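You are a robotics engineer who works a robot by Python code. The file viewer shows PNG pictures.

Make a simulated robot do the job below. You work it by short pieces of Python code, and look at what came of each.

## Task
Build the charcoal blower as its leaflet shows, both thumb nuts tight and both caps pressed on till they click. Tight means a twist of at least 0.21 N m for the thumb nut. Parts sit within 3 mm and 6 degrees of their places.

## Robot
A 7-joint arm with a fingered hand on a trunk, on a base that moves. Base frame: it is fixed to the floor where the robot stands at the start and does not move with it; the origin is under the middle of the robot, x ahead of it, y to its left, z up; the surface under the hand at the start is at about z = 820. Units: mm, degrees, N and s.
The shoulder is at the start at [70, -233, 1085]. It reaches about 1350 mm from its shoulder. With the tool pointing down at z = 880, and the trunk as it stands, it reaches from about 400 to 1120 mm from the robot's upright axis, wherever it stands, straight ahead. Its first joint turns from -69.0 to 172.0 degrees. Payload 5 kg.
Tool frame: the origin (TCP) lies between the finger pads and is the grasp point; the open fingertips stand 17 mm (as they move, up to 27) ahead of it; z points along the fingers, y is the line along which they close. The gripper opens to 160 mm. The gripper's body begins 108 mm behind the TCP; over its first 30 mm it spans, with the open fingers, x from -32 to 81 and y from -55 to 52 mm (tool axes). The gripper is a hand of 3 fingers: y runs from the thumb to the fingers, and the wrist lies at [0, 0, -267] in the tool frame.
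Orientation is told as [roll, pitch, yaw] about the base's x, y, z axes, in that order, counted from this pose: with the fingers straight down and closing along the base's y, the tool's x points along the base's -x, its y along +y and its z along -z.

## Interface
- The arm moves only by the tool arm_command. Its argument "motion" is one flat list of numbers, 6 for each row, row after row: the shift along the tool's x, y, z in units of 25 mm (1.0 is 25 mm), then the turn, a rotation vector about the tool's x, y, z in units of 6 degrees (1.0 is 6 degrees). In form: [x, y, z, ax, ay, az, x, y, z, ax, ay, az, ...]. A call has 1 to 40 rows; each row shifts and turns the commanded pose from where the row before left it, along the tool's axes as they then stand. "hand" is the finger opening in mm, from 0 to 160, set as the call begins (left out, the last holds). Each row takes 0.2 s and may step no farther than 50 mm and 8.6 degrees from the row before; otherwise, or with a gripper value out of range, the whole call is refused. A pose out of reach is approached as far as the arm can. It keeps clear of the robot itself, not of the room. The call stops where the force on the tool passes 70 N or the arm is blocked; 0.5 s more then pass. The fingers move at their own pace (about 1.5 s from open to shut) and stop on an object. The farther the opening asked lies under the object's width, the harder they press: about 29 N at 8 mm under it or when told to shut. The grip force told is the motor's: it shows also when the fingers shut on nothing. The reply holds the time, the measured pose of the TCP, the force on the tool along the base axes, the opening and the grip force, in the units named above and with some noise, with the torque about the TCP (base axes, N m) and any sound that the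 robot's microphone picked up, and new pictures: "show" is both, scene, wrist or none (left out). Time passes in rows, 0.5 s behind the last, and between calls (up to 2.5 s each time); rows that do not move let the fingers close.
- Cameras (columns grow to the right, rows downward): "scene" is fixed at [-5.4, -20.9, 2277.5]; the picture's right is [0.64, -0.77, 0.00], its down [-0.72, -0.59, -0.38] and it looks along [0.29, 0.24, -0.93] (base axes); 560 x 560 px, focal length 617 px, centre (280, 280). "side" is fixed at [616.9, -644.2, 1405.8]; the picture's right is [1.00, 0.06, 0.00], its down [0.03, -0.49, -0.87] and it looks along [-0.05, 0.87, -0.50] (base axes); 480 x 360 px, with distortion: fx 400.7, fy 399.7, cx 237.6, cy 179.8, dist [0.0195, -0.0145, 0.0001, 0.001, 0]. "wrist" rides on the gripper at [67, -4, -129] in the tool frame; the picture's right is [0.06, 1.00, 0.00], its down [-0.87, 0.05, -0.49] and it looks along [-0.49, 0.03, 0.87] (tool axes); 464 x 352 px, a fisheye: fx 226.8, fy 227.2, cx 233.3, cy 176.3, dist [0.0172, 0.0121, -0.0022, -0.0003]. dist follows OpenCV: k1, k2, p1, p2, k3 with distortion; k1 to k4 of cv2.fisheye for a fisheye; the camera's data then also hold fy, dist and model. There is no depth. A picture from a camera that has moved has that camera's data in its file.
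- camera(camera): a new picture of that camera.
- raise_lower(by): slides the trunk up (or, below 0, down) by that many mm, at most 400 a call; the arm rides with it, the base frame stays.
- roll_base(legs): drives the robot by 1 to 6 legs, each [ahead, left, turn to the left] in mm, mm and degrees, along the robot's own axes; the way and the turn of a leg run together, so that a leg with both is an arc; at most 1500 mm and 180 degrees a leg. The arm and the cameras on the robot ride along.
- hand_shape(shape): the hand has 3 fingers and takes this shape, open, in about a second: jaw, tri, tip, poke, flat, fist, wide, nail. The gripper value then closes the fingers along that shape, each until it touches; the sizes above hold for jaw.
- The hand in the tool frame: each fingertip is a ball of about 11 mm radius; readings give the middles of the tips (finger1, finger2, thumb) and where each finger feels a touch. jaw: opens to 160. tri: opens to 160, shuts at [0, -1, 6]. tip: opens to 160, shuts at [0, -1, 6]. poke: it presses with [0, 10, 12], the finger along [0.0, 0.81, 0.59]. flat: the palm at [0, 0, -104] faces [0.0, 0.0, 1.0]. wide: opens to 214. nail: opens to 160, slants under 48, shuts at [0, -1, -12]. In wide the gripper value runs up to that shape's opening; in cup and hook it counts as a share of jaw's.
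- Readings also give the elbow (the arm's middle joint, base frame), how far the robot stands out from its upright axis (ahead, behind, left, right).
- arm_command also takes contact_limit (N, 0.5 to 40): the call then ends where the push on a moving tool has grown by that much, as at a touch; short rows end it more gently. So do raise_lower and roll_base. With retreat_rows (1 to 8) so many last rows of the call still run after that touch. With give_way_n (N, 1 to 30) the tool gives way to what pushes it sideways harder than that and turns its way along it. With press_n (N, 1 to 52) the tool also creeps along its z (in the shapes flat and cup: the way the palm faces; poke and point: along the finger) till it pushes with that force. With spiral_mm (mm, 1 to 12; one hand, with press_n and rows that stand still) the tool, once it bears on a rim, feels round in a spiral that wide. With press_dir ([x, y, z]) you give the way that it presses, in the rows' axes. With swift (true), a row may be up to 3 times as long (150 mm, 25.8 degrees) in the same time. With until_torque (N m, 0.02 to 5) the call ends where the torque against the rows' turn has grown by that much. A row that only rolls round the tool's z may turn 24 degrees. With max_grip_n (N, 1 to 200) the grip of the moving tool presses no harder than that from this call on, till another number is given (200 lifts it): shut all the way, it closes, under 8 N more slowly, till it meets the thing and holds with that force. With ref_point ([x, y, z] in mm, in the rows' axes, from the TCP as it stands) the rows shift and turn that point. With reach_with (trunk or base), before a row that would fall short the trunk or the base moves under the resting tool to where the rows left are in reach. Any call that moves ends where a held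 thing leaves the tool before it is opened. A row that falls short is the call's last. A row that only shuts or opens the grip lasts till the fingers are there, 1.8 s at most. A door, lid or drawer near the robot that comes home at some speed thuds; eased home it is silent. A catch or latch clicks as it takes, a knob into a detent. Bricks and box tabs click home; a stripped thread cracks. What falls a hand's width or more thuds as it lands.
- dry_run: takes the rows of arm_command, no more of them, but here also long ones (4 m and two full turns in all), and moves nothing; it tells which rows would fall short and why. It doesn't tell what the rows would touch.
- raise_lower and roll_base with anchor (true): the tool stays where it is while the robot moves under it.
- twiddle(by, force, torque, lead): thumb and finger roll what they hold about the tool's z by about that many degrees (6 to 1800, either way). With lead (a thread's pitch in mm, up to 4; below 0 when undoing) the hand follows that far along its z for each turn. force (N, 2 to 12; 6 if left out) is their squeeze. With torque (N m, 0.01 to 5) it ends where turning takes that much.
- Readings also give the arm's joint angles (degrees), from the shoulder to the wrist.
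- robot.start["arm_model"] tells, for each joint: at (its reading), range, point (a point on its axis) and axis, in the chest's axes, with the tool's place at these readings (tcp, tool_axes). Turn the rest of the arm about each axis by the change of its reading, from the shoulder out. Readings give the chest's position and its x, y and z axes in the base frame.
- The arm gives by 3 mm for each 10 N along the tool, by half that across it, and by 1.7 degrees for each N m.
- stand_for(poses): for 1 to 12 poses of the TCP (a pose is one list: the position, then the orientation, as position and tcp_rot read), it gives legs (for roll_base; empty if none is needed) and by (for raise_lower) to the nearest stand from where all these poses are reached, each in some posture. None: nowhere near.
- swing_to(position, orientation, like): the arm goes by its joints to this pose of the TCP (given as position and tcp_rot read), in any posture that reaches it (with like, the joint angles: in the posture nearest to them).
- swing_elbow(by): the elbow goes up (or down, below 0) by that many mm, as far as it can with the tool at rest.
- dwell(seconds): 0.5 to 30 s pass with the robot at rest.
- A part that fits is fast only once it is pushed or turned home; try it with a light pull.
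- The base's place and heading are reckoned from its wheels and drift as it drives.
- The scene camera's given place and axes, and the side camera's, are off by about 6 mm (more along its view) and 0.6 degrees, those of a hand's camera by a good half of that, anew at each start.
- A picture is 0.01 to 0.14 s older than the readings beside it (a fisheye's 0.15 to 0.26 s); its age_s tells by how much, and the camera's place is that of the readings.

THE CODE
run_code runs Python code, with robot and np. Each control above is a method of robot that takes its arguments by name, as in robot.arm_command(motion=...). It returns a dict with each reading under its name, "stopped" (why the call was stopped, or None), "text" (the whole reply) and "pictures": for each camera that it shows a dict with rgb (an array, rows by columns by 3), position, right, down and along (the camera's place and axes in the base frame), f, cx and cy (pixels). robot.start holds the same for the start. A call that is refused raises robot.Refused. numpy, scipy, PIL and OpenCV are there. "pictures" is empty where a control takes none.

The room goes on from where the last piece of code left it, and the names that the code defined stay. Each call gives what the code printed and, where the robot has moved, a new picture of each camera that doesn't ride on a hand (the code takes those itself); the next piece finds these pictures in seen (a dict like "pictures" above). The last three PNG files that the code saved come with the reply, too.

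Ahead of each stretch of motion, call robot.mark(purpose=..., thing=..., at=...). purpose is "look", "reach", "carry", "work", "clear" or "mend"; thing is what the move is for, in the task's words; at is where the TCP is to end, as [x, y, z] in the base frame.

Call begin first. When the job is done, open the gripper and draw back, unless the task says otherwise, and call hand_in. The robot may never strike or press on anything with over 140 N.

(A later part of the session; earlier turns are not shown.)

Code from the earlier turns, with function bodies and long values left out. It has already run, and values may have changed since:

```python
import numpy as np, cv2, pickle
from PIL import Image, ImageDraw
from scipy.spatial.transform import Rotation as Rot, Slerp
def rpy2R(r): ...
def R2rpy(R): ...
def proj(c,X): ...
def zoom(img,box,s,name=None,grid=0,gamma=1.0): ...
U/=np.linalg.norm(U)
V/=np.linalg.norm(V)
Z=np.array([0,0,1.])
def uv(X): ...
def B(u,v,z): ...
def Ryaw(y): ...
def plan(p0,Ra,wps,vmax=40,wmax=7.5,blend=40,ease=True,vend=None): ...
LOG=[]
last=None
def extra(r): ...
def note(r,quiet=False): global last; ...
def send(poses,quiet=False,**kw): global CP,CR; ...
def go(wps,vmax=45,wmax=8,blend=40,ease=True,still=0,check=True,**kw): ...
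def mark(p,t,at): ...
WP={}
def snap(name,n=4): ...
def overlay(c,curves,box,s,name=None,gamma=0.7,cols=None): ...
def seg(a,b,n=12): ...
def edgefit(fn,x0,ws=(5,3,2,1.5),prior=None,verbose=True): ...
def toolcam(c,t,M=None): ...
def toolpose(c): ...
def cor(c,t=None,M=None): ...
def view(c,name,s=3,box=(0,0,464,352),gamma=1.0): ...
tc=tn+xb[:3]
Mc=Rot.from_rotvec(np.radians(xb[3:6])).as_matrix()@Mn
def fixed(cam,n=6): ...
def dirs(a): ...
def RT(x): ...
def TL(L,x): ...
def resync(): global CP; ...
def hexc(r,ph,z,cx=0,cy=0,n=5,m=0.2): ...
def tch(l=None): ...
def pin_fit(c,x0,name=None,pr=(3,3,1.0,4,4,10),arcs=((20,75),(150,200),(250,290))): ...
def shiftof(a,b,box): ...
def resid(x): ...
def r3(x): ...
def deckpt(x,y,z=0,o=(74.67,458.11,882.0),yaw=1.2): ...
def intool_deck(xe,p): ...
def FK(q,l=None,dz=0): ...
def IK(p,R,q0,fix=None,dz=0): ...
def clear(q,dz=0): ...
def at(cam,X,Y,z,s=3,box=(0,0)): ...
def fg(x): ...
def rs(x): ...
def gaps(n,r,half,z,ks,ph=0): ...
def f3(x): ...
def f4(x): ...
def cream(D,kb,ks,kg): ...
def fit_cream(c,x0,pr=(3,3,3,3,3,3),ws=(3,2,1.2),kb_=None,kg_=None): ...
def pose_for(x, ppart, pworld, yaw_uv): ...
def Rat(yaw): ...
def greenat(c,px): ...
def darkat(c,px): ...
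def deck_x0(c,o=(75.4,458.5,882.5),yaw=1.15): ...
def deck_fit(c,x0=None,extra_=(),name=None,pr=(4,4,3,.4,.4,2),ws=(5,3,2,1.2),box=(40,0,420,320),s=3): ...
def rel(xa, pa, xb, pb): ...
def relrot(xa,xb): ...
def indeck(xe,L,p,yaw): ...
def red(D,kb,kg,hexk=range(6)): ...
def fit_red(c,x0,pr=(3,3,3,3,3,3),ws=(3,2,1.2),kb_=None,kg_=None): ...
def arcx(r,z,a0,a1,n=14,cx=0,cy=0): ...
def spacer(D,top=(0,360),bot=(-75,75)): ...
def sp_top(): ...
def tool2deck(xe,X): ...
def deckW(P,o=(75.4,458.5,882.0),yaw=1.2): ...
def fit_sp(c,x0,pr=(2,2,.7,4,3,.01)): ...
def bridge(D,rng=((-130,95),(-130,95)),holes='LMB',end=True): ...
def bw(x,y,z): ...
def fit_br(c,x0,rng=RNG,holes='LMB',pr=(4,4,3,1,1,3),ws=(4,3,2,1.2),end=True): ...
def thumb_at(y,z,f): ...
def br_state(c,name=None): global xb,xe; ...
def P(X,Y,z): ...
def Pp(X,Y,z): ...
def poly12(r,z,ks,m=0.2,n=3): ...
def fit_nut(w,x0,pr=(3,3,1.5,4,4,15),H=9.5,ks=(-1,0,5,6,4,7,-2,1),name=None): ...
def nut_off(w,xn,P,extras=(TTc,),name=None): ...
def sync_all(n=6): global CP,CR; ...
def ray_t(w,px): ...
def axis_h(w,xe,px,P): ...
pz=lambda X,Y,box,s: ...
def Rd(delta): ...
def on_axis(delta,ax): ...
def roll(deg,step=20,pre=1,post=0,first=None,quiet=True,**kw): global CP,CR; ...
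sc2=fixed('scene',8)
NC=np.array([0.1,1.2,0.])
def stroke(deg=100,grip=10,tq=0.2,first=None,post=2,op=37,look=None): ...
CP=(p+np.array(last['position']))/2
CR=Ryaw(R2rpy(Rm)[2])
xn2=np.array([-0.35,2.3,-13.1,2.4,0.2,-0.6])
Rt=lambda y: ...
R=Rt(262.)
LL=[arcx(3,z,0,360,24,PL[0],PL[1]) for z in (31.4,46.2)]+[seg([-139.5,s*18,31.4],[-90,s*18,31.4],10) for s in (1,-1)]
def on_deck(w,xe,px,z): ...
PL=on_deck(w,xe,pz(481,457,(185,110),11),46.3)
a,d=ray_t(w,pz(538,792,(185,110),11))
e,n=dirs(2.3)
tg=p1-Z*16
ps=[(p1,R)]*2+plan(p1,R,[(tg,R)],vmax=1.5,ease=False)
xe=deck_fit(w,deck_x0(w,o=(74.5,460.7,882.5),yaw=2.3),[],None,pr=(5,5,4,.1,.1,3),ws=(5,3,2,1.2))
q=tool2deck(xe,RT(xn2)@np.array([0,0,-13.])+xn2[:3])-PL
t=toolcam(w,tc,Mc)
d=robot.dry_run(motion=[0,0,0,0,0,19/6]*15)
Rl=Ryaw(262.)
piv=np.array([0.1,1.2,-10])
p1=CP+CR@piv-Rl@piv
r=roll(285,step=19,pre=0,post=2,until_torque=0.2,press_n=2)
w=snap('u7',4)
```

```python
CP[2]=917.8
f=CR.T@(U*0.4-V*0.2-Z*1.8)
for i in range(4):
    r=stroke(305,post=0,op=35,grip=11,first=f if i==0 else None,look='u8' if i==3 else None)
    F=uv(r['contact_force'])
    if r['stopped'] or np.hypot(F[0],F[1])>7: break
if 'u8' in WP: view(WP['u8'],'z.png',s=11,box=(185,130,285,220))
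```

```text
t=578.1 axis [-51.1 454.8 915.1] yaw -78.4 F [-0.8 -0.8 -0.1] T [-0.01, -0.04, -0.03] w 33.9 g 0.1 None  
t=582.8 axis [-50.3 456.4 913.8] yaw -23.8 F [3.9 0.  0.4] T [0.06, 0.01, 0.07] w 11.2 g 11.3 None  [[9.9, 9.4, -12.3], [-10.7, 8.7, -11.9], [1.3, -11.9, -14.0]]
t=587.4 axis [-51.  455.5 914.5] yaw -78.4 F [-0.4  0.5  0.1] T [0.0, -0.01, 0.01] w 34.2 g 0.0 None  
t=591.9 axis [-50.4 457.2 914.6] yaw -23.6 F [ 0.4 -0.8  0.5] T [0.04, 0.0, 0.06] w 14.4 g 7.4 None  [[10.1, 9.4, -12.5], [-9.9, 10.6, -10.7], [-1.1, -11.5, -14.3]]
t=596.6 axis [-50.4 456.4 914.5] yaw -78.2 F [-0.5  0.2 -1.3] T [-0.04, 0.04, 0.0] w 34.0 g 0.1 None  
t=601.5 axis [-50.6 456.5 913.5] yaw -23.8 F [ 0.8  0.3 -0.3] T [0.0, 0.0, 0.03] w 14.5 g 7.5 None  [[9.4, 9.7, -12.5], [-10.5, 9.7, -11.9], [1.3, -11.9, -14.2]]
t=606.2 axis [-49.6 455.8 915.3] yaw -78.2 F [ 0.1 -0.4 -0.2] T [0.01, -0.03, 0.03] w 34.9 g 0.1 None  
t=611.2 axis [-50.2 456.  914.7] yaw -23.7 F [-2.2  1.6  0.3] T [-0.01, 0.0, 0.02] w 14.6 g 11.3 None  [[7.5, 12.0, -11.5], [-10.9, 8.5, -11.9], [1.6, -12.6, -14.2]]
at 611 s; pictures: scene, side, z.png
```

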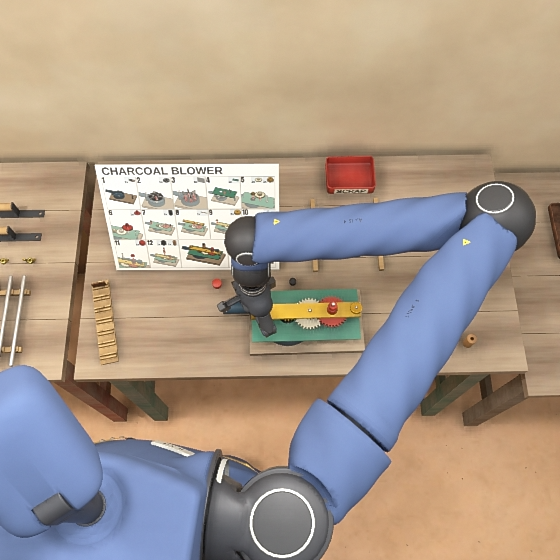

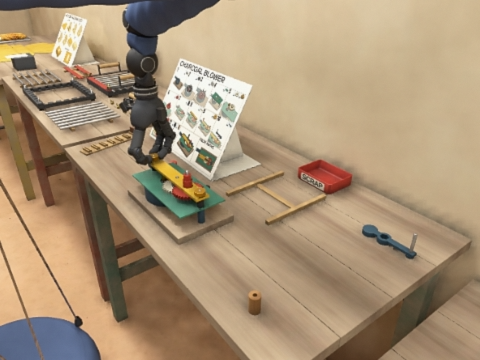

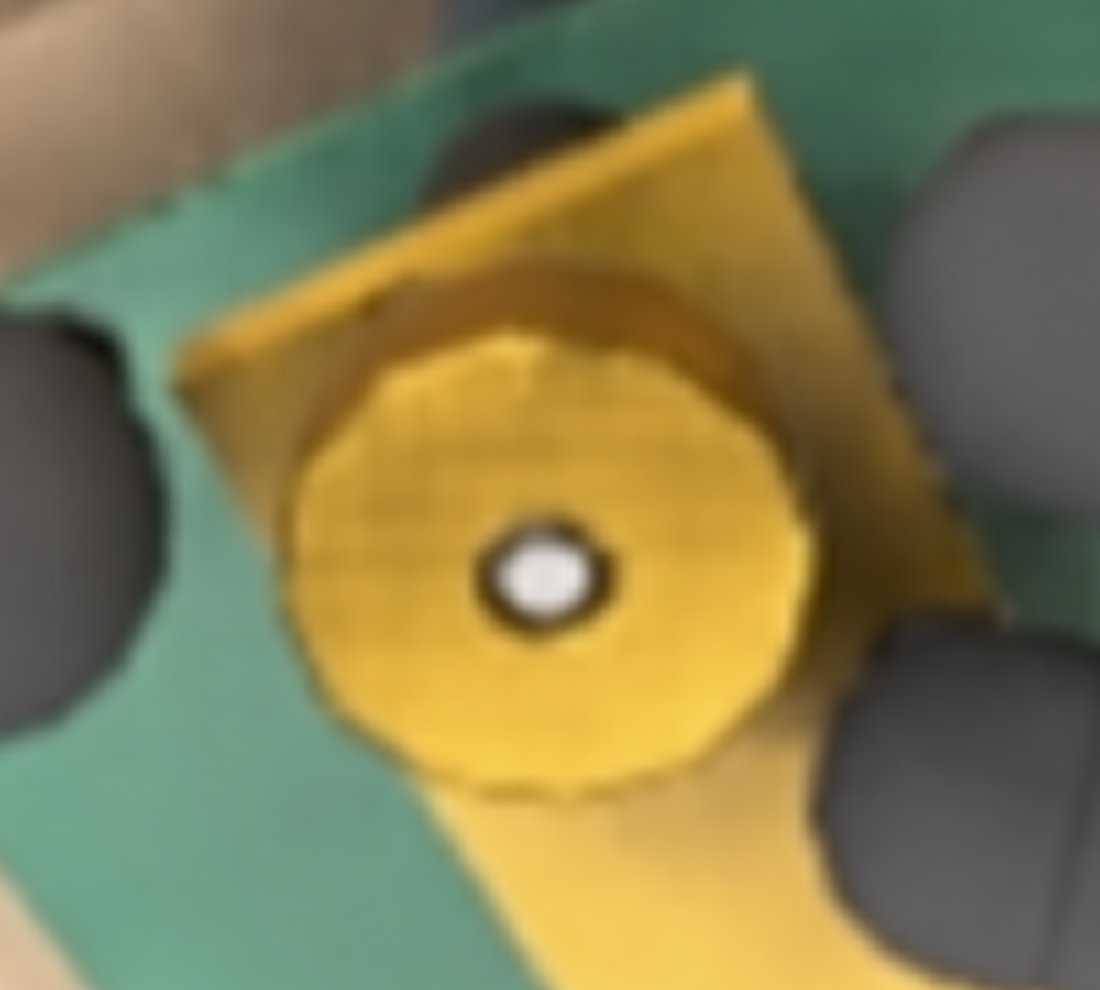

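```python
r=roll(-316,step=24,pre=1,hand=35)
steps=[18]*10+[12,9]+[5]*23
rows=[0.]*6+[a for s in steps for a in (0,0,0,0,0,s/6)]
r=robot.arm_command(motion=[float(a) for a in rows],ref_point=[float(a) for a in NC],hand=0,max_grip_n=21,until_torque=0.27); note(r); tch()
a=CP+CR@NC; CR=Ryaw(r['tcp_rot'][2]); CP=a-CR@NC
print(sum(steps), r['text'][-200:])
```

```text
t=616.2 axis [-49.7 455.5 914.6] yaw -67.3 F [-0.1 -0.2  1. ] T [-0.03, 0.03, 0.01] w 35.3 g 0.1 None  
t=619.4 uv=[-50.71 458.35 913.3 ] rot=[0.3, -0.5, 149.7] F=[3.9, -0.4, 0.6] T=[0.02, 0.05, 0.11] w=13.5 g=21.0 stop=stopped in row 10: the torque grew by the amount asked; the commanded pose is now the measured one
   tips [[14.7, 13.6, -11.9], [-15.1, 17.7, -10.5], [0.1, -21.5, -13.0]] J [101.3, 32.7, -118.3, 131.7, -67.0, -6.9, -21.7] ['touch: [[7.4, 11.0, -12.4], [-12.1, 11.0, -10.9], [-1.3, -11.8, -12.9]]', "joints allow a turn about the tool's z of: [190.0, -150.0]", 'stopped in row 10: the torque grew by the amount asked; the commanded pose is now the measured one']
 | at [7.4, 11.0, -12.4] d[-7.3, -2.6, -0.5] r7.8 el-4 | at [-12.1, 11.0, -10.9] d[3.0, -6.7, -0.4] r7.4 el-3 | at [-1.3, -11.8, -12.9] d[-1.4, 9.7, 0.1] r9.8 el1
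316 8, 1366.6]
chest axes: [[0.8408, 0.5413, -0.0045], [-0.5413, 0.8408, 0.0036], [0.0057, -0.0006, 1.0]]
stopped in row 10: the torque grew by the amount asked; the commanded pose is now the measured one
at 619 s; pictures: scene, side
```

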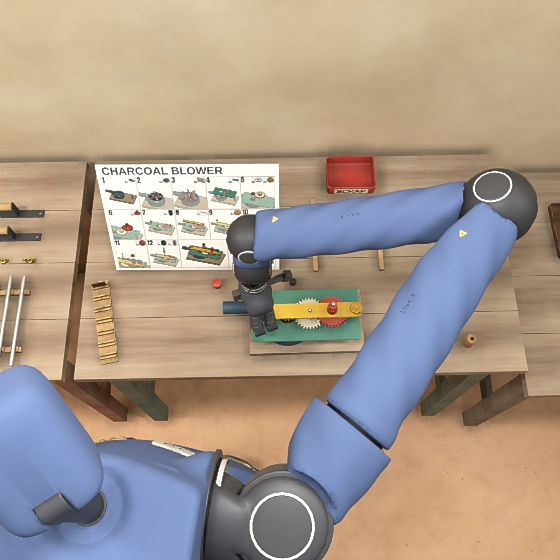

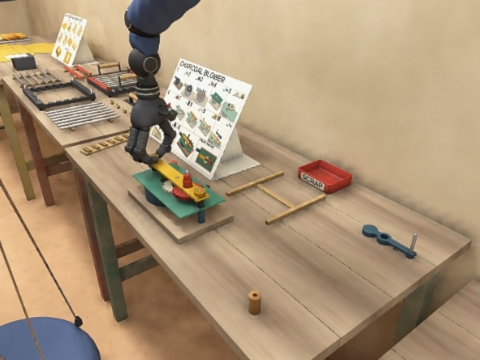

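```python
print([k for k in LOG[-1].keys()])
r=roll(30,step=2,pre=1,post=1,until_torque=0.2)
print(r['text'][-200:])
```

```text
['stopped', 'text', 't', 'position', 'tcp_rot', 'contact_force', 'torque', 'grip_width', 'grasp_force', 'shape', 'fingertips', 'touch', 'joint angles', 'elbow', "joints allow a turn about the tool's z of", 'trunk travel left (down, up)', 'robot x, y, heading', 'stands out', 'chest position', 'chest axes', 'stopped in row 10']
t=625.6 axis [-47.9 456.9 914.3] yaw 121.9 F [ 2.3  1.2 -0.4] T [0.03, 0.01, 0.24] w 13.5 g 21.2 stopped in row 16: the torque grew by the amount asked; the commanded pose is now the measured one  [[10.1, 8.5, -12.9], [-9.9, 12.0, -12.7], [-0.2, -10.6, -12.8]]
2, 1369.3]
chest axes: [[0.8408, 0.5414, -0.0043], [-0.5414, 0.8408, 0.0035], [0.0055, -0.0006, 1.0]]
stopped in row 16: the torque grew by the amount asked; the commanded pose is now the measured one
at 626 s; pictures: scene, side
```

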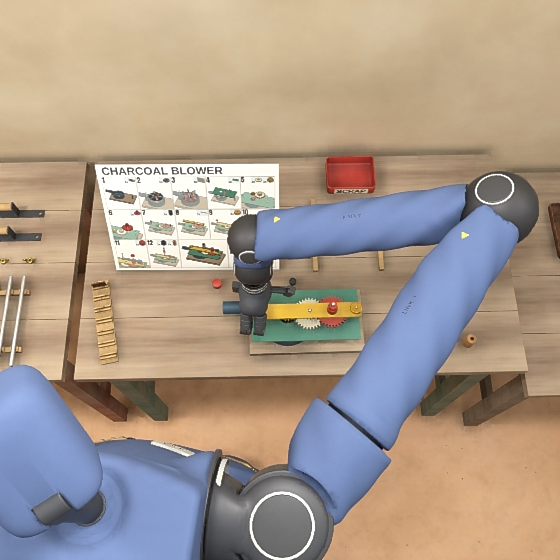

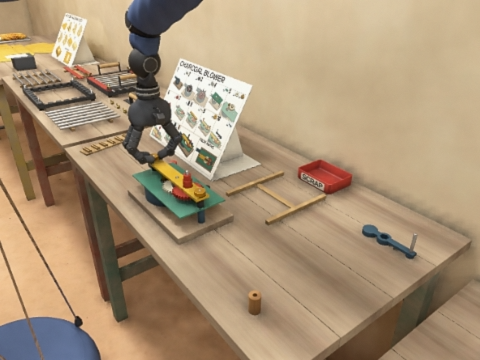

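```python
sc3=fixed('scene',8)
Image.fromarray(np.vstack([zoom(sc2['rgb'],(210,270,400,380),4),zoom(sc3['rgb'],(210,270,400,380),4)])).save('z.png')
w0=snap('u9',4)
r=roll(6,step=1.5,pre=0,post=3,until_torque=0.09)
w=snap('u10',4)
Image.fromarray(np.hstack([zoom(k['rgb'],(195,135,275,215),10) for k in (w0,w)])).save('wr.png')
print(r['text'][:400])
```

```text
t=626.8 axis [-47.5 456.7 914.2] yaw 118.5 F [-0.4  0.5  0.6] T [0.0, -0.03, 0.31] w 13.5 g 21.2 stopped in row 4: the torque grew by the amount asked; the commanded pose is now the measured one  [[9.2, 7.8, -13.3], [-10.1, 11.8, -13.4], [1.3, -12.6, -12.8]]
t: 626.8
position: [323.6, 327.4, 914.2]
tcp_rot: [0.5, -0.2, 118.5]
contact_force: [0.1, 0.6, 0.6]
torque: [0.0, -0.03, 0.31]
grip_width: 13.5
grasp_force: 21.2
shape: nail
fingertips: [[15.0, 13.1, -12.7], [-14.7, 17.8, -12.2], [-0.2, -19.6, -13.1]]
touch: [[9.2, 7.8, -13.3], [-10.1, 11.8, -13.4], [1.3, -12.6, -12.8]]
joint angles: [100.3, 33.1, -117.3, 131.5, -68.0, -7.1, 9.0]
elbow: [556.6, 11
at 627 s; pictures: scene, side, z.png, wr.png
```

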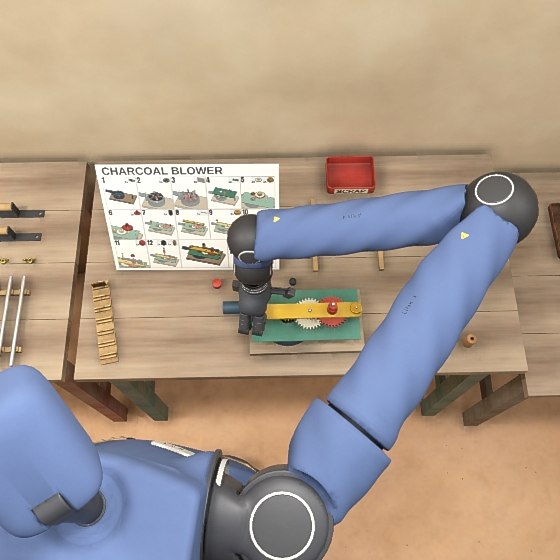

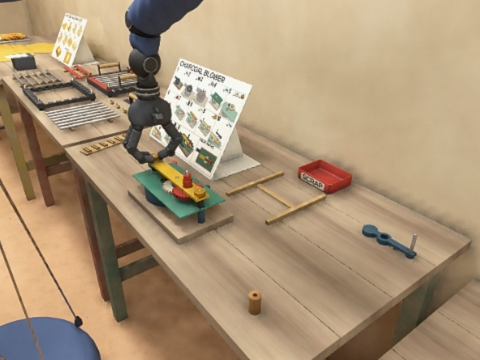

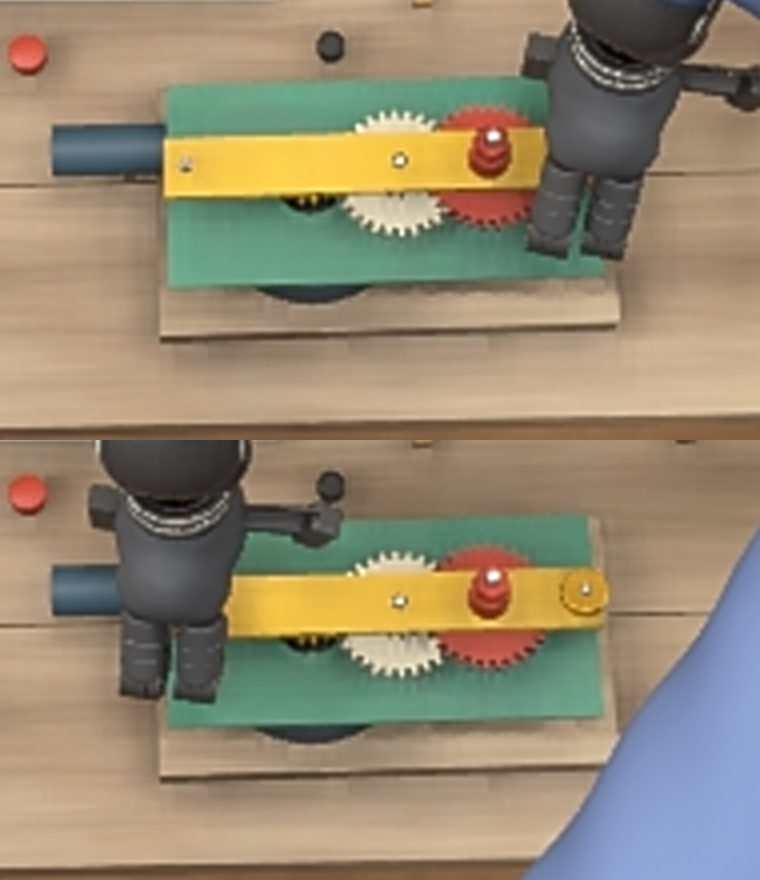

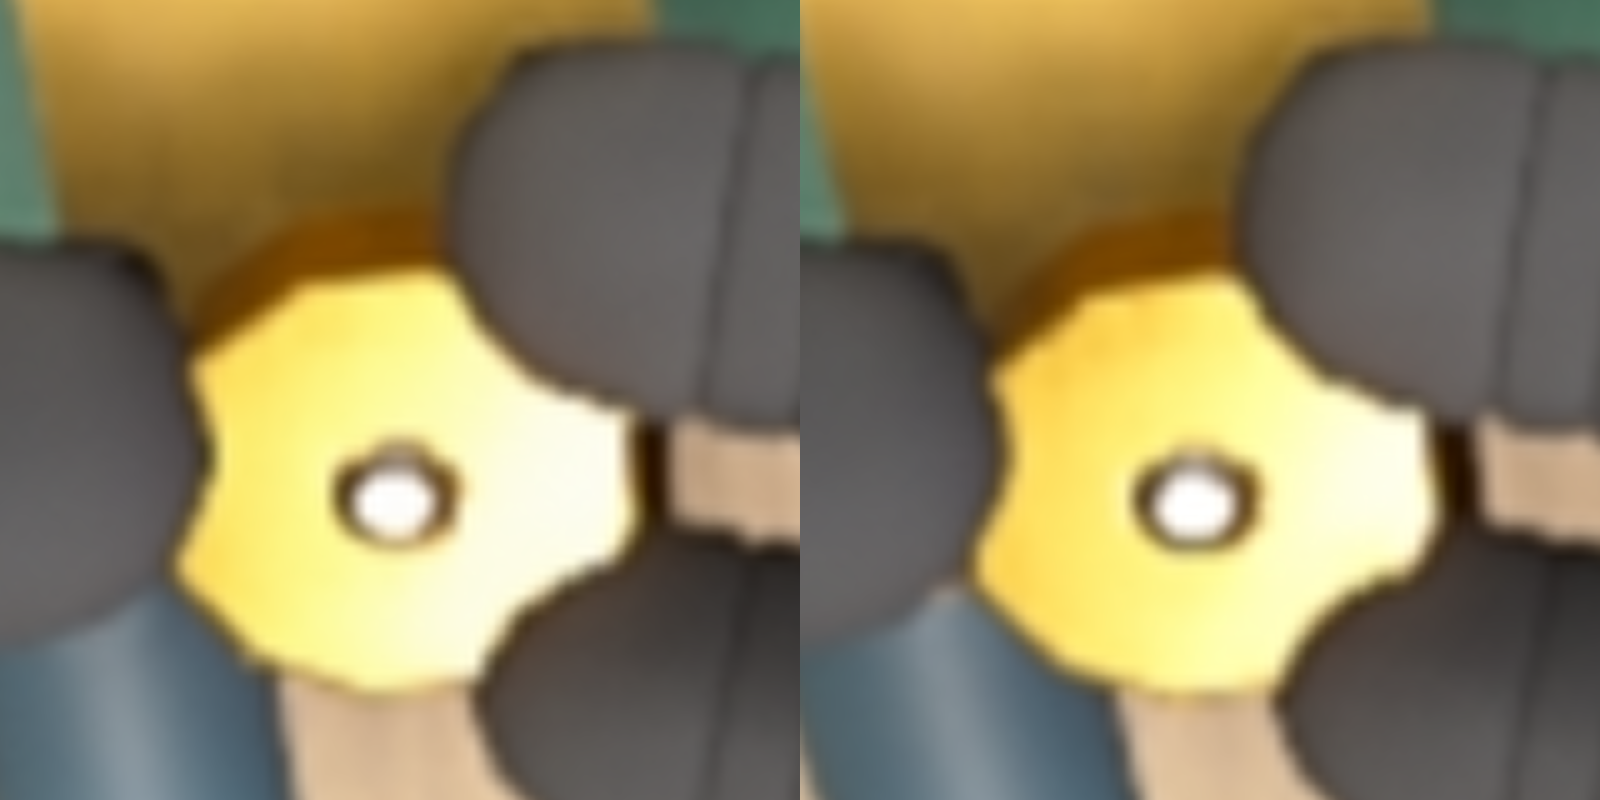

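```python
sd=fixed('side',12)
a=zoom(sd['rgb'],(355,215,425,265),12); b=zoom(sc3['rgb'],(425,185,495,225),12)
Image.fromarray(np.vstack([a,b])).save('side.png')
outs=[]
for k in WP:
    c=cor(WP[k]); X=B(490,780,832); d=X-c['position']; 
    if np.linalg.norm(d)<330 and d@c['along']/np.linalg.norm(d)>0.6: 
        p=proj(c,X[None])[0]
        if 20<p[0]<444 and 20<p[1]<330: print(k,np.round(p),round(np.linalg.norm(d))); outs.append((k,p))
view(WP['r1'],'wr.png',s=3)
```

```text
r1 [145. 135.] 219
r2 [137. 149.] 195
at 627 s; pictures: side.png, wr.png
```

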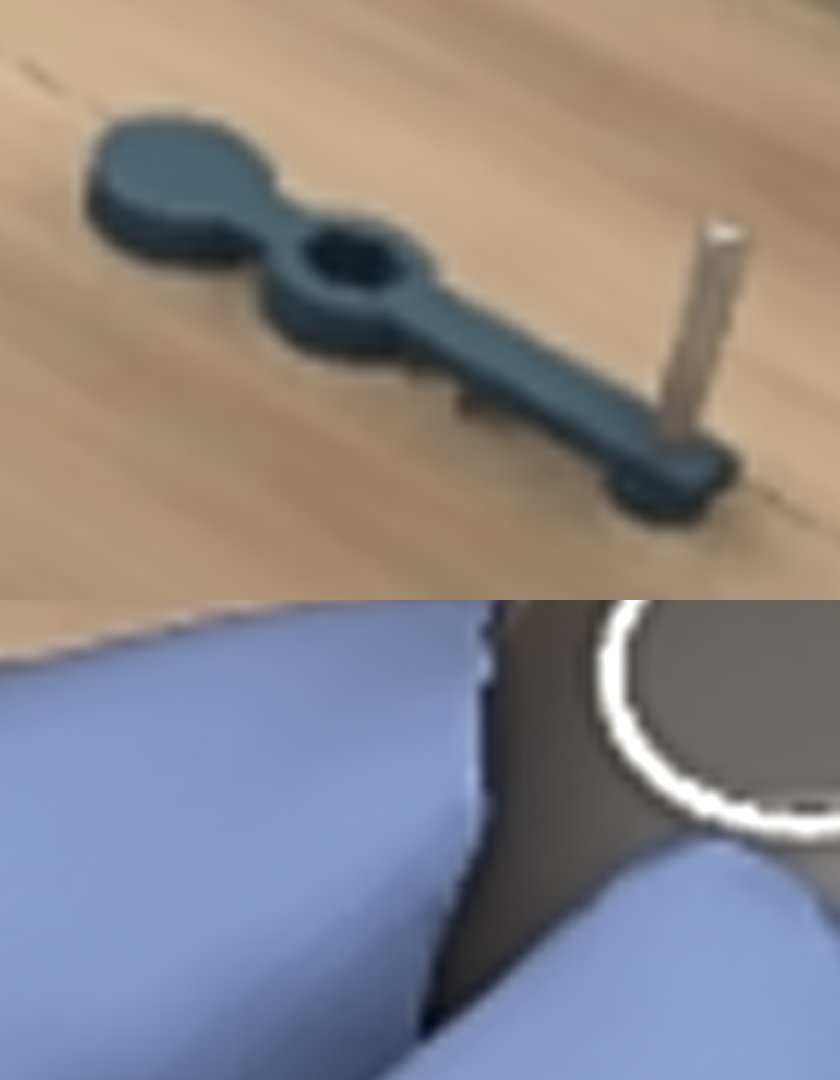

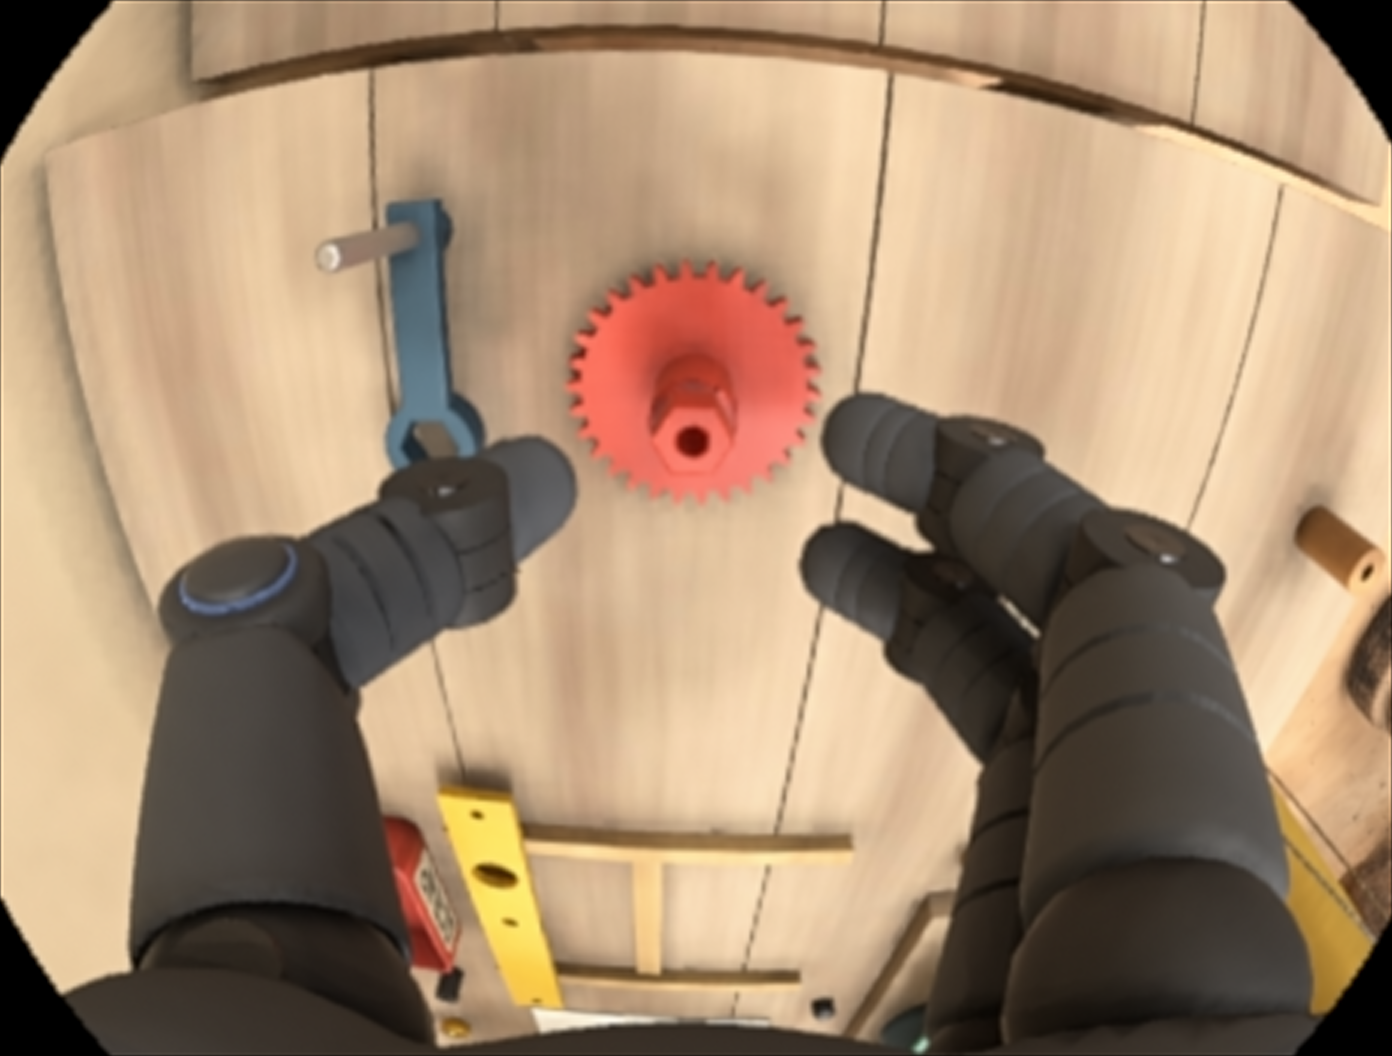

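```python
c_=robot.camera(camera='wrist')['pictures']['wrist']; p,Rm=toolpose(c_)
CP=(p+np.array(last['position']))/2; CR=(Rot.from_matrix([Rm,rpy2R(last['tcp_rot'])]).mean()).as_matrix(); print(uv(CP),R2rpy(CR))
p0=uv(CP)
mark('clear','thumb nut',B(p0[0],p0[1],940))
r=send([(CP,CR)]+plan(CP,CR,[(B(p0[0],p0[1],936),CR)],vmax=12),hand=45)
R=Rt(132.0)
mark('reach','crank',B(475,781,872))
r=go([(B(p0[0]+15,p0[1]+15,975),Ryaw(121)),(B(140,570,975),Ryaw(125)),(B(440,765,935),R),(B(475,781,872),R)],vmax=48,blend=45,still=3)
w=snap('c1',8); view(w,'wr.png',s=5,box=(120,10,350,260))
sd=fixed('side',10); view(sd,'side.png',s=12,box=(130,145,230,225))
```

```text
[-46.87 459.19 914.82] [  0.47  -0.1  118.57]
t=628.8 uv=[-47.38 457.68 934.9 ] rot=[0.7, -0.1, 118.0] F=[-0.7, 0.3, 0.5] T=[0.02, 0.03, 0.02] w=47.9 g=0.1 stop=None
   tips [[15.0, 33.0, -12.2], [-15.1, 33.3, -12.4], [-0.2, -35.0, -13.5]] J [101.9, 33.5, -116.1, 132.5, -68.9, -5.1, 10.4] ["joints allow a turn about the tool's z of: [160.0, -180.0]"]
   meas-cmd [-0.51 -1.51 -1.1 ] [-0.11  0.2  -0.57]
t=632.7 uv=[477.4  777.31 872.9 ] rot=[2.6, 0.2, 131.9] F=[0.9, 0.3, 0.0] T=[0.01, -0.04, -0.03] w=47.9 g=0.0 stop=None
   tips [[15.0, 33.0, -12.2], [-15.1, 33.3, -12.4], [-0.2, -35.0, -13.5]] J [95.8, 41.7, -126.7, 55.9, -66.6, 21.2, -82.2] ['mean force: [0.28, -0.4, -0.01]', "joints allow a turn about the tool's z of: [260.0, -100.0]"]
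   meas-cmd [ 2.4  -3.69  0.9 ] [-0.28  0.02 -0.1 ]
at 633 s; pictures: scene, side, wr.png, side.png
```

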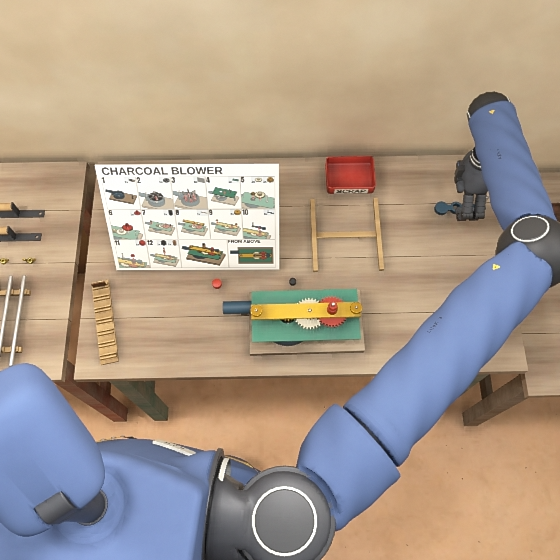

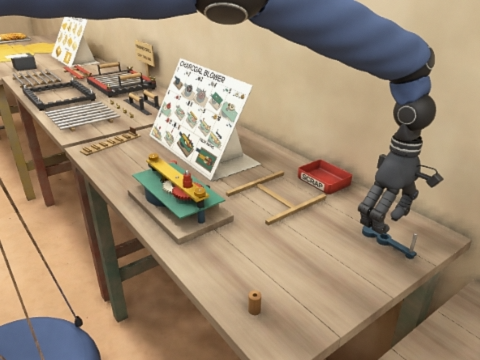

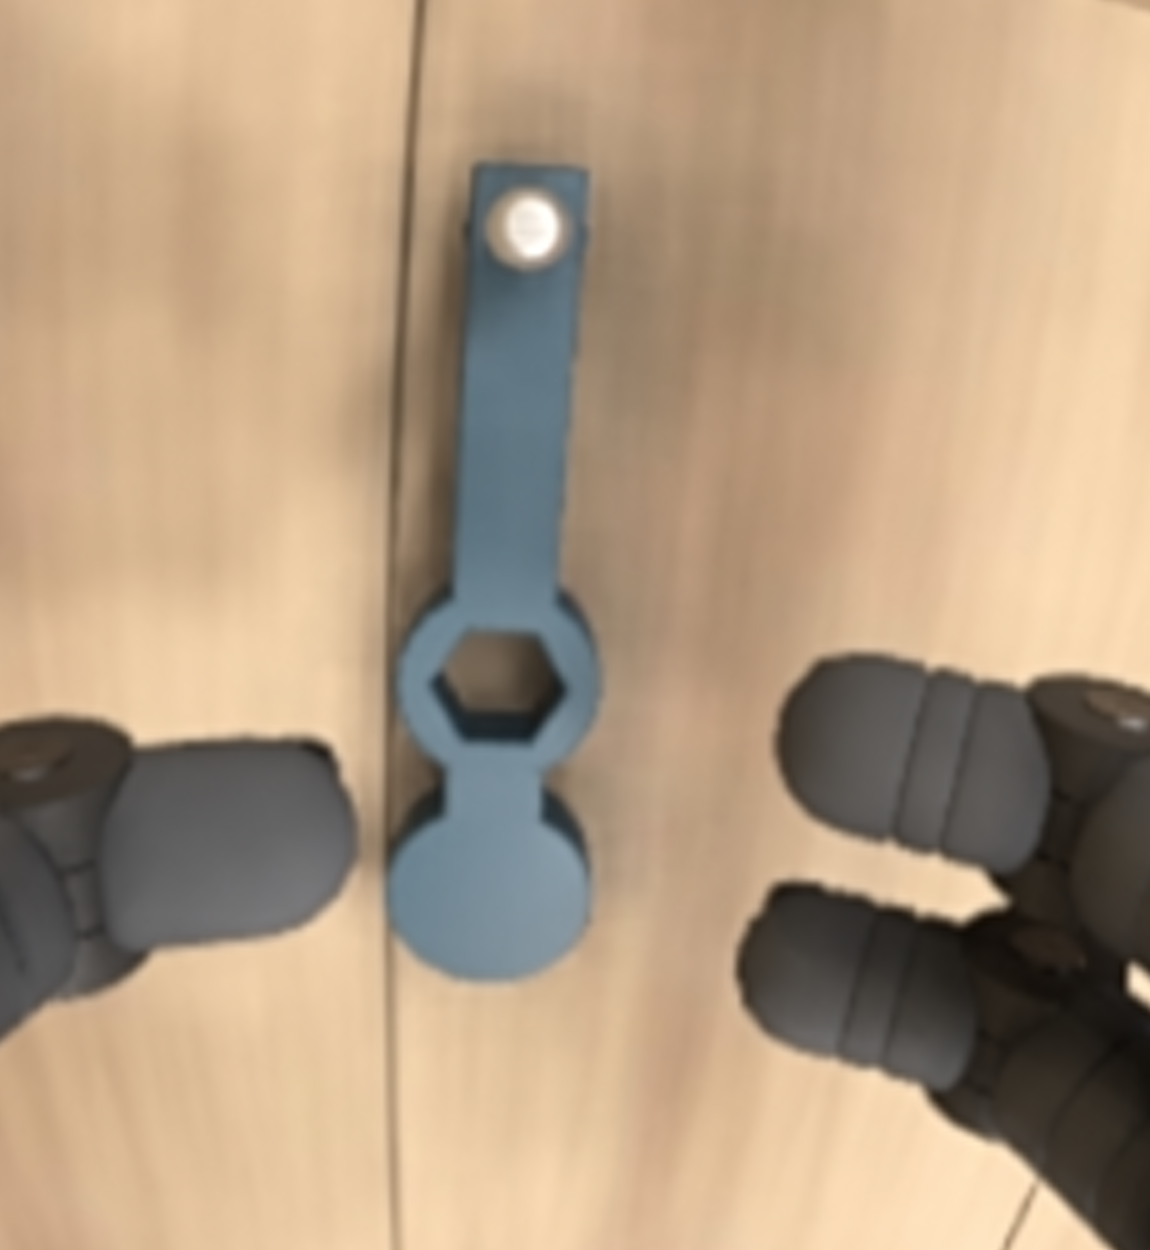

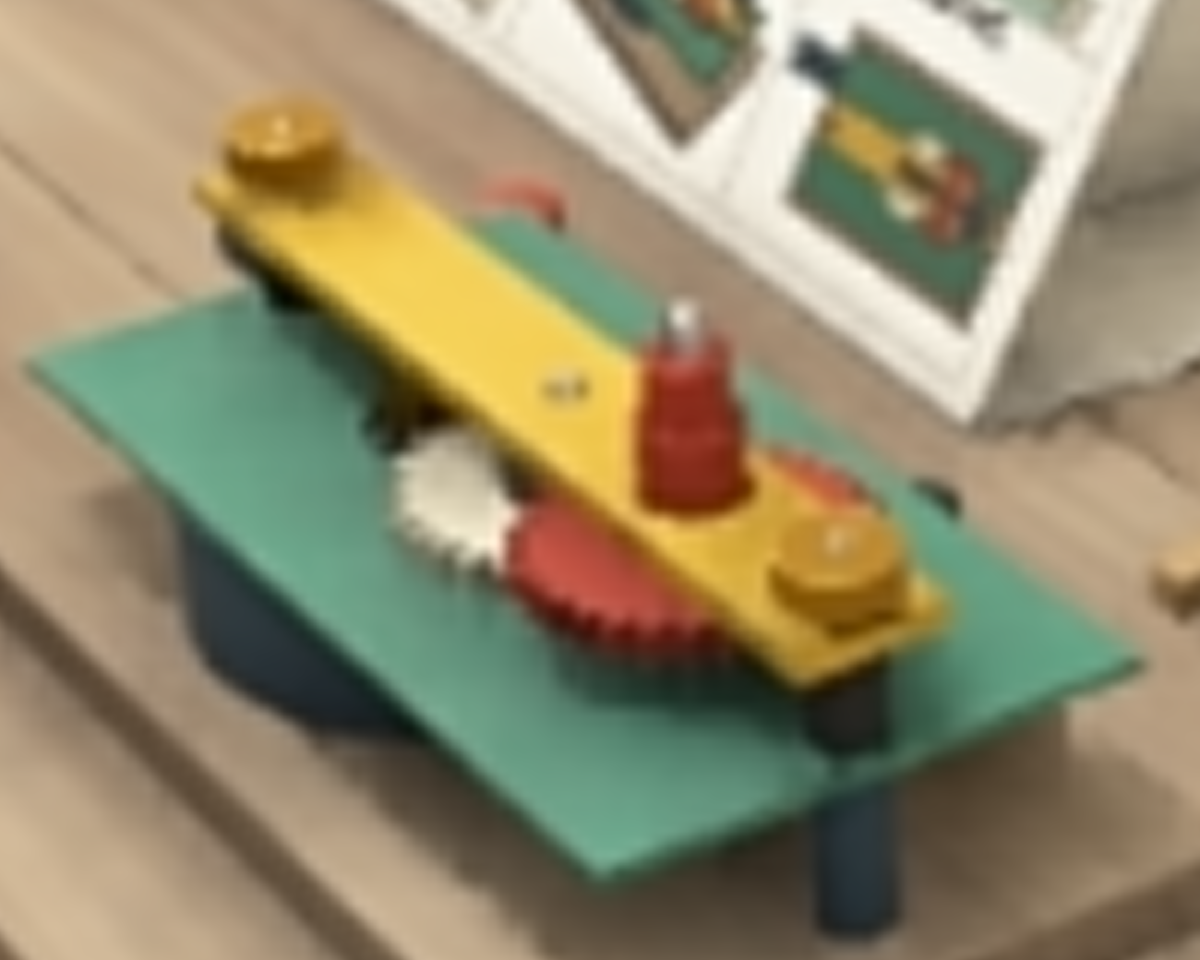

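```python
def crank(D,part='all'):
    rh,rx,aw,xe_,xc,rc,H,xp,zp=D
    L=hexc(rx,30,0,n=5,m=0.2)+[seg([18,s*aw,0],[56,s*aw,0],12) for s in (1,-1)]+[seg([xe_,-aw+2,0],[xe_,aw-2,0],5)]+[arcx(rc,0,100,260,16,xc,0)]
    L+=[hexc(rx,30,-H,n=5,m=0.2)[2]]+[arcx(2.9,zp,0,360,14,xp,0)]
    if part=='all': L+=[arcx(rh,0,95,140,6),arcx(rh,0,220,265,6),arcx(rh,0,40,85,6),arcx(rh,0,275,320,6)]
    return L
t=toolcam(w,tc,Mc); p,Rm=toolpose(w); print(uv(p),R2rpy(Rm))
def inpl(px,zw):
    a,d=ray_t(w,px); s_=(zw-(p+Rm@a)[2])/(Rm@d)[2]; return a+d*s_
box=(120,10)
h=inpl(pz(499,687,box,5),834.5); print('hub',h,uv(p+Rm@h))
for nm,q in dict(hexL=(430,683),hexR=(568,690),hubL=(398,683),hubR=(598,690),endL=(475,162),endR=(590,170),cwL=(388,885),cwR=(590,890),cwB=(488,982),armL=(455,590),armR=(557,590)).items(): print(nm,np.round(inpl(pz(*q,box,5),834.5)-h,1))
print('pin',inpl(pz(529,227,box,5),877.6)-h)
x0=np.r_[h,2.5,0,0,15.5,10.5,7.7,77,-36,17,14,68,43]
fn=lambda x:[(t,l) for l in TL(crank(x[6:]),x)]
x=edgefit(fn,x0,ws=(4,2.5,1.5,1.2),prior=[2,2,.01,.1,.1,4,1,1,1,3,3,2,2,2,1]); print(x)
overlay(t,[l for _,l in fn(x)],(170,30,270,215),7,'z.png',1.0)
xc1=x.copy()
```

```text
[478.18 780.02 872.88] [  2.52   0.32 131.89]
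hub [-1.2  -8.19 38.05] [476.92 786.48 834.5 ]
hexL [  0.3 -10.5  -0.5]
hexR [-0.1 10.5  0.5]
hubL [  0.1 -15.3  -0.7]
hubR [ 0.1 15.   0.7]
endL [76.1 -6.5  0.1]
endR [75.8  8.8  0.8]
cwL [-35.7 -17.3  -1. ]
cwR [-35.5  16.3   0.5]
cwB [-55.   -0.2  -0.3]
armL [15.1 -7.  -0.2]
armR [15.7  7.9  0.4]
pin [ 66.64   2.63 -42.65]
fit [ -1.17  -8.17  38.05   2.44  -0.     0.97  15.48  10.43   7.46  76.17 -37.47  17.78  11.82  66.69  42.52] sd [0.06 0.04 0.01 0.11 0.1  0.08 0.07 0.06 0.05 0.12 0.34 0.24 0.35 0.13 1.13] n 133 med|r| 0.10
[ -1.17  -8.17  38.05   2.44  -0.     0.97  15.48  10.43   7.46  76.17 -37.47  17.78  11.82  66.69  42.52]
at 633 s; pictures: z.png
```

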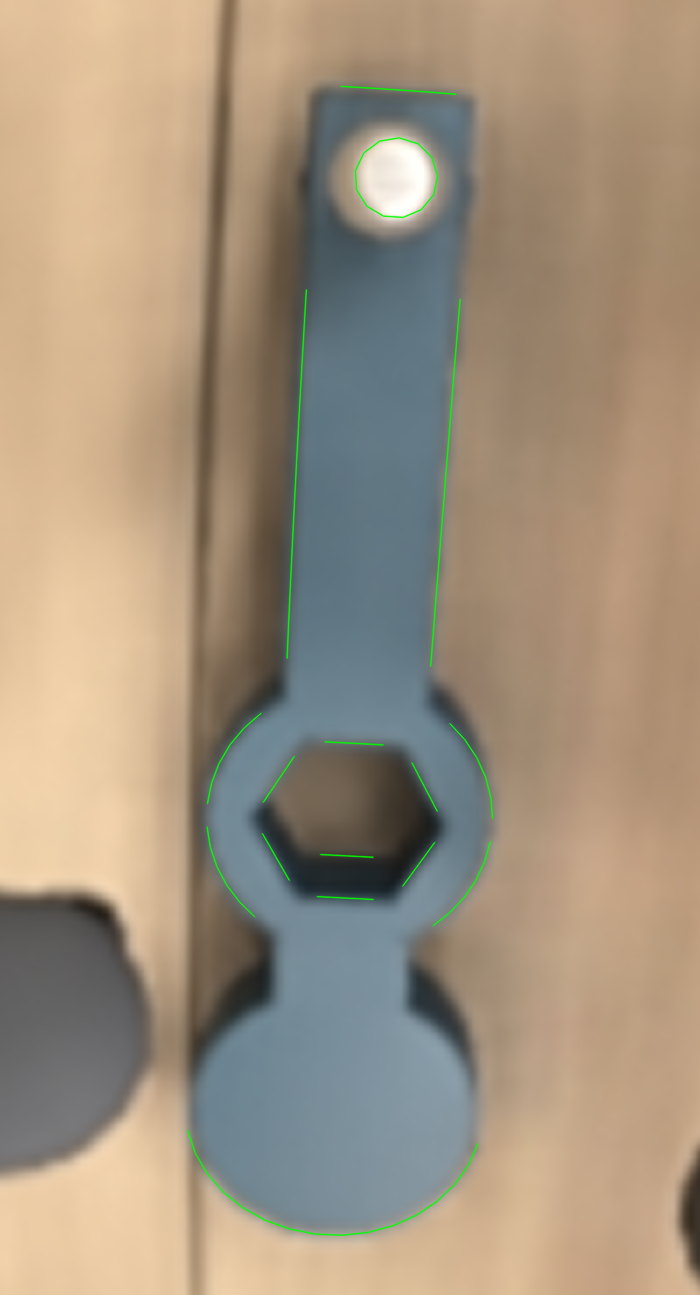

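```python
DCr=xc1[6:].copy()
R=Rt(131.0)
mark('reach','crank',B(474,789.8,820))
r=go([(B(474,789.8,845),R),(B(474,789.8,831),R)],vmax=12,blend=8,still=1)
r=go([(B(474,789.8,814),R)],vmax=2,ease=False,contact_limit=2.5)
resync(); tch()
w=snap('c2',6)
def fit_cr(w,x0,pr=(3,3,3,3,3,5),part='all',name=None,ws=(4,2.5,1.5,1.2)):
    t=toolcam(w,tc,Mc); fn=lambda x:[(t,l) for l in TL(crank(DCr,part),x)]
    x=edgefit(fn,np.array(x0[:6],float),ws=ws,prior=list(pr))
    if name: overlay(t,[l for _,l in fn(x)],(140,20,330,270),5,name,1.0)
    return x
xc=fit_cr(w,[0,2.5,-14,2.4,0,0],ws=(7,4,2.5,1.5,1.2),name='z.png')
```

```text
t=634.5 uv=[476.45 784.82 831.2 ] rot=[2.7, 0.0, 131.0] F=[0.0, -0.7, 0.0] T=[-0.02, -0.02, 0.01] w=47.9 g=0.0 stop=None
   tips [[15.0, 33.0, -12.2], [-15.1, 33.3, -12.4], [-0.2, -35.0, -13.5]] J [91.7, 40.0, -124.1, 51.3, -66.4, 20.9, -83.2] ["joints allow a turn about the tool's z of: [270.0, -100.0]"]
   meas-cmd [ 2.45 -4.98  0.2 ] [-0.2   0.23 -0.  ]
t=636.6 uv=[476.41 785.24 820.9 ] rot=[2.7, 0.0, 130.9] F=[0.3, 0.0, 1.1] T=[0.03, -0.01, -0.06] w=47.4 g=0.1 stop=stopped in row 8: the force on the tool changed by as much as was asked; the commanded pose now lies on the row's line, as far along as the tool got
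   tips [[15.0, 33.0, -12.2], [-15.1, 33.3, -12.4], [-0.2, -33.6, -12.6]] J [90.7, 39.6, -124.0, 50.4, -65.7, 21.0, -83.3] ['touch: [-, -, [1.2, -34.9, -1.1]]', "joints allow a turn about the tool's z of: [270.0, -100.0]", "stopped in row 8: the force on the tool changed by as much as was asked; the commanded pose now lies on the row's line, as far along as the tool got"]
   meas-cmd [ 2.41 -4.56  6.9 ] [-0.2   0.23 -0.1 ]
 | - | - | at [1.2, -34.9, -1.1] d[1.4, -1.3, 11.5] r11.7 el81
fit [ -0.65   2.47 -13.21   3.52  -0.19   0.38] sd [0.05 0.04 0.11 0.11 0.1  0.07] n 123 med|r| 0.12
at 637 s; pictures: scene, side, z.png
```

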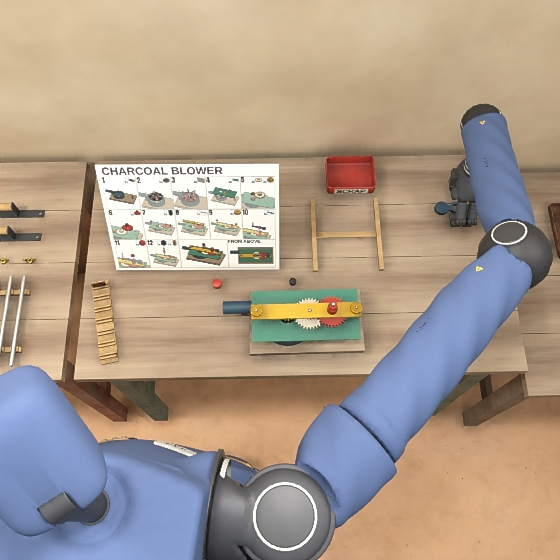

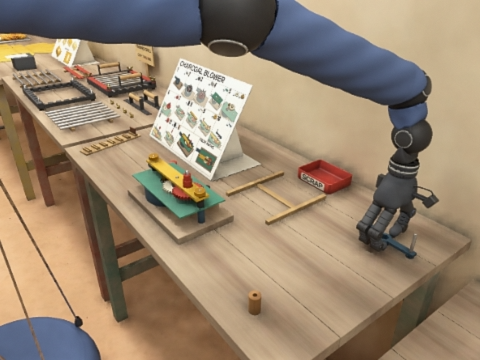

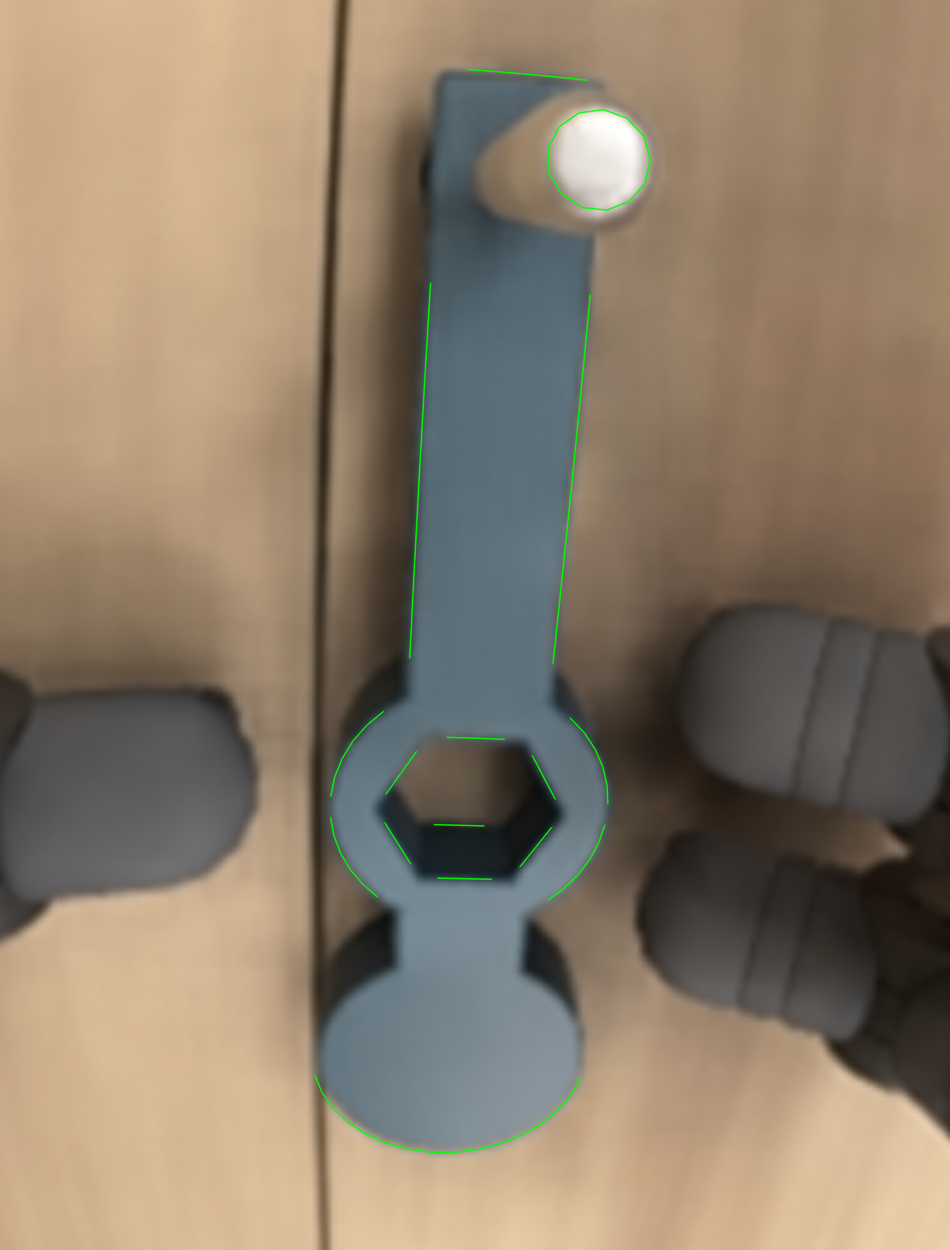

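```python
r=send([(CP,CR)]*7,hand=0,max_grip_n=24,press_n=3); resync(); tch()
assert last['grip_width']>14
p0=uv(CP); mark('carry','crank',B(p0[0],p0[1],850))
r=go([(B(p0[0],p0[1],850),R)],vmax=9,still=3); tch()
w=snap('c3',6)
xc=fit_cr(w,xc,part='held',ws=(7,4,2.5,1.5,1.2),name='z.png')
```

```text
t=639.8 uv=[476.22 785.01 819.1 ] rot=[2.8, 0.0, 130.9] F=[0.0, 0.0, 2.8] T=[-0.03, 0.09, -0.04] w=20.3 g=23.8 stop=None
   tips [[14.7, 18.8, -11.3], [-14.4, 20.0, -11.9], [0.5, -23.7, -13.5]] J [90.6, 39.4, -124.1, 50.1, -65.9, 21.2, -83.5] ['mean force: [0.07, -0.1, 3.19]', 'touch: [[10.2, 11.5, -5.2], [-10.7, 12.3, -5.0], [-1.8, -14.4, -11.2]]', "joints allow a turn about the tool's z of: [270.0, -100.0]"]
   meas-cmd [ 2.22 -4.79 -1.37] [-0.26  0.3  -0.1 ]
 | at [10.2, 11.5, -5.2] d[-4.5, -7.3, 6.1] r10.5 el35 | at [-10.7, 12.3, -5.0] d[3.7, -7.7, 6.9] r11.0 el39 | at [-1.8, -14.4, -11.2] d[-2.3, 9.3, 2.3] r9.9 el14
t=642.5 uv=[476.79 785.7  850.2 ] rot=[2.7, 0.0, 130.9] F=[0.5, -0.4, -1.5] T=[0.01, 0.04, -0.03] w=19.3 g=23.8 stop=None
   tips [[14.7, 18.8, -11.3], [-15.3, 20.2, -11.1], [0.5, -23.7, -13.5]] J [93.1, 40.6, -123.8, 52.6, -67.8, 20.5, -83.2] ['mean force: [0.0, -0.14, -2.34]', 'touch: [[9.7, 12.2, -6.6], [-10.1, 13.1, -5.5], [-1.9, -14.5, -9.9]]', "joints allow a turn about the tool's z of: [270.0, -100.0]"]
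   meas-cmd [ 2.79 -4.1   0.2 ] [-0.2   0.23 -0.1 ]
 | at [9.7, 12.2, -6.6] d[-5.0, -6.6, 4.7] r9.5 el30 | at [-10.1, 13.1, -5.5] d[5.2, -7.1, 5.6] r10.4 el32 | at [-1.9, -14.5, -9.9] d[-2.4, 9.2, 3.6] r10.2 el21
fit [ -0.57   2.91 -13.72   5.21  -0.39  -0.5 ] sd [0.05 0.05 0.12 0.12 0.1  0.08] n 99 med|r| 0.17
at 642 s; pictures: scene, side, z.png
```

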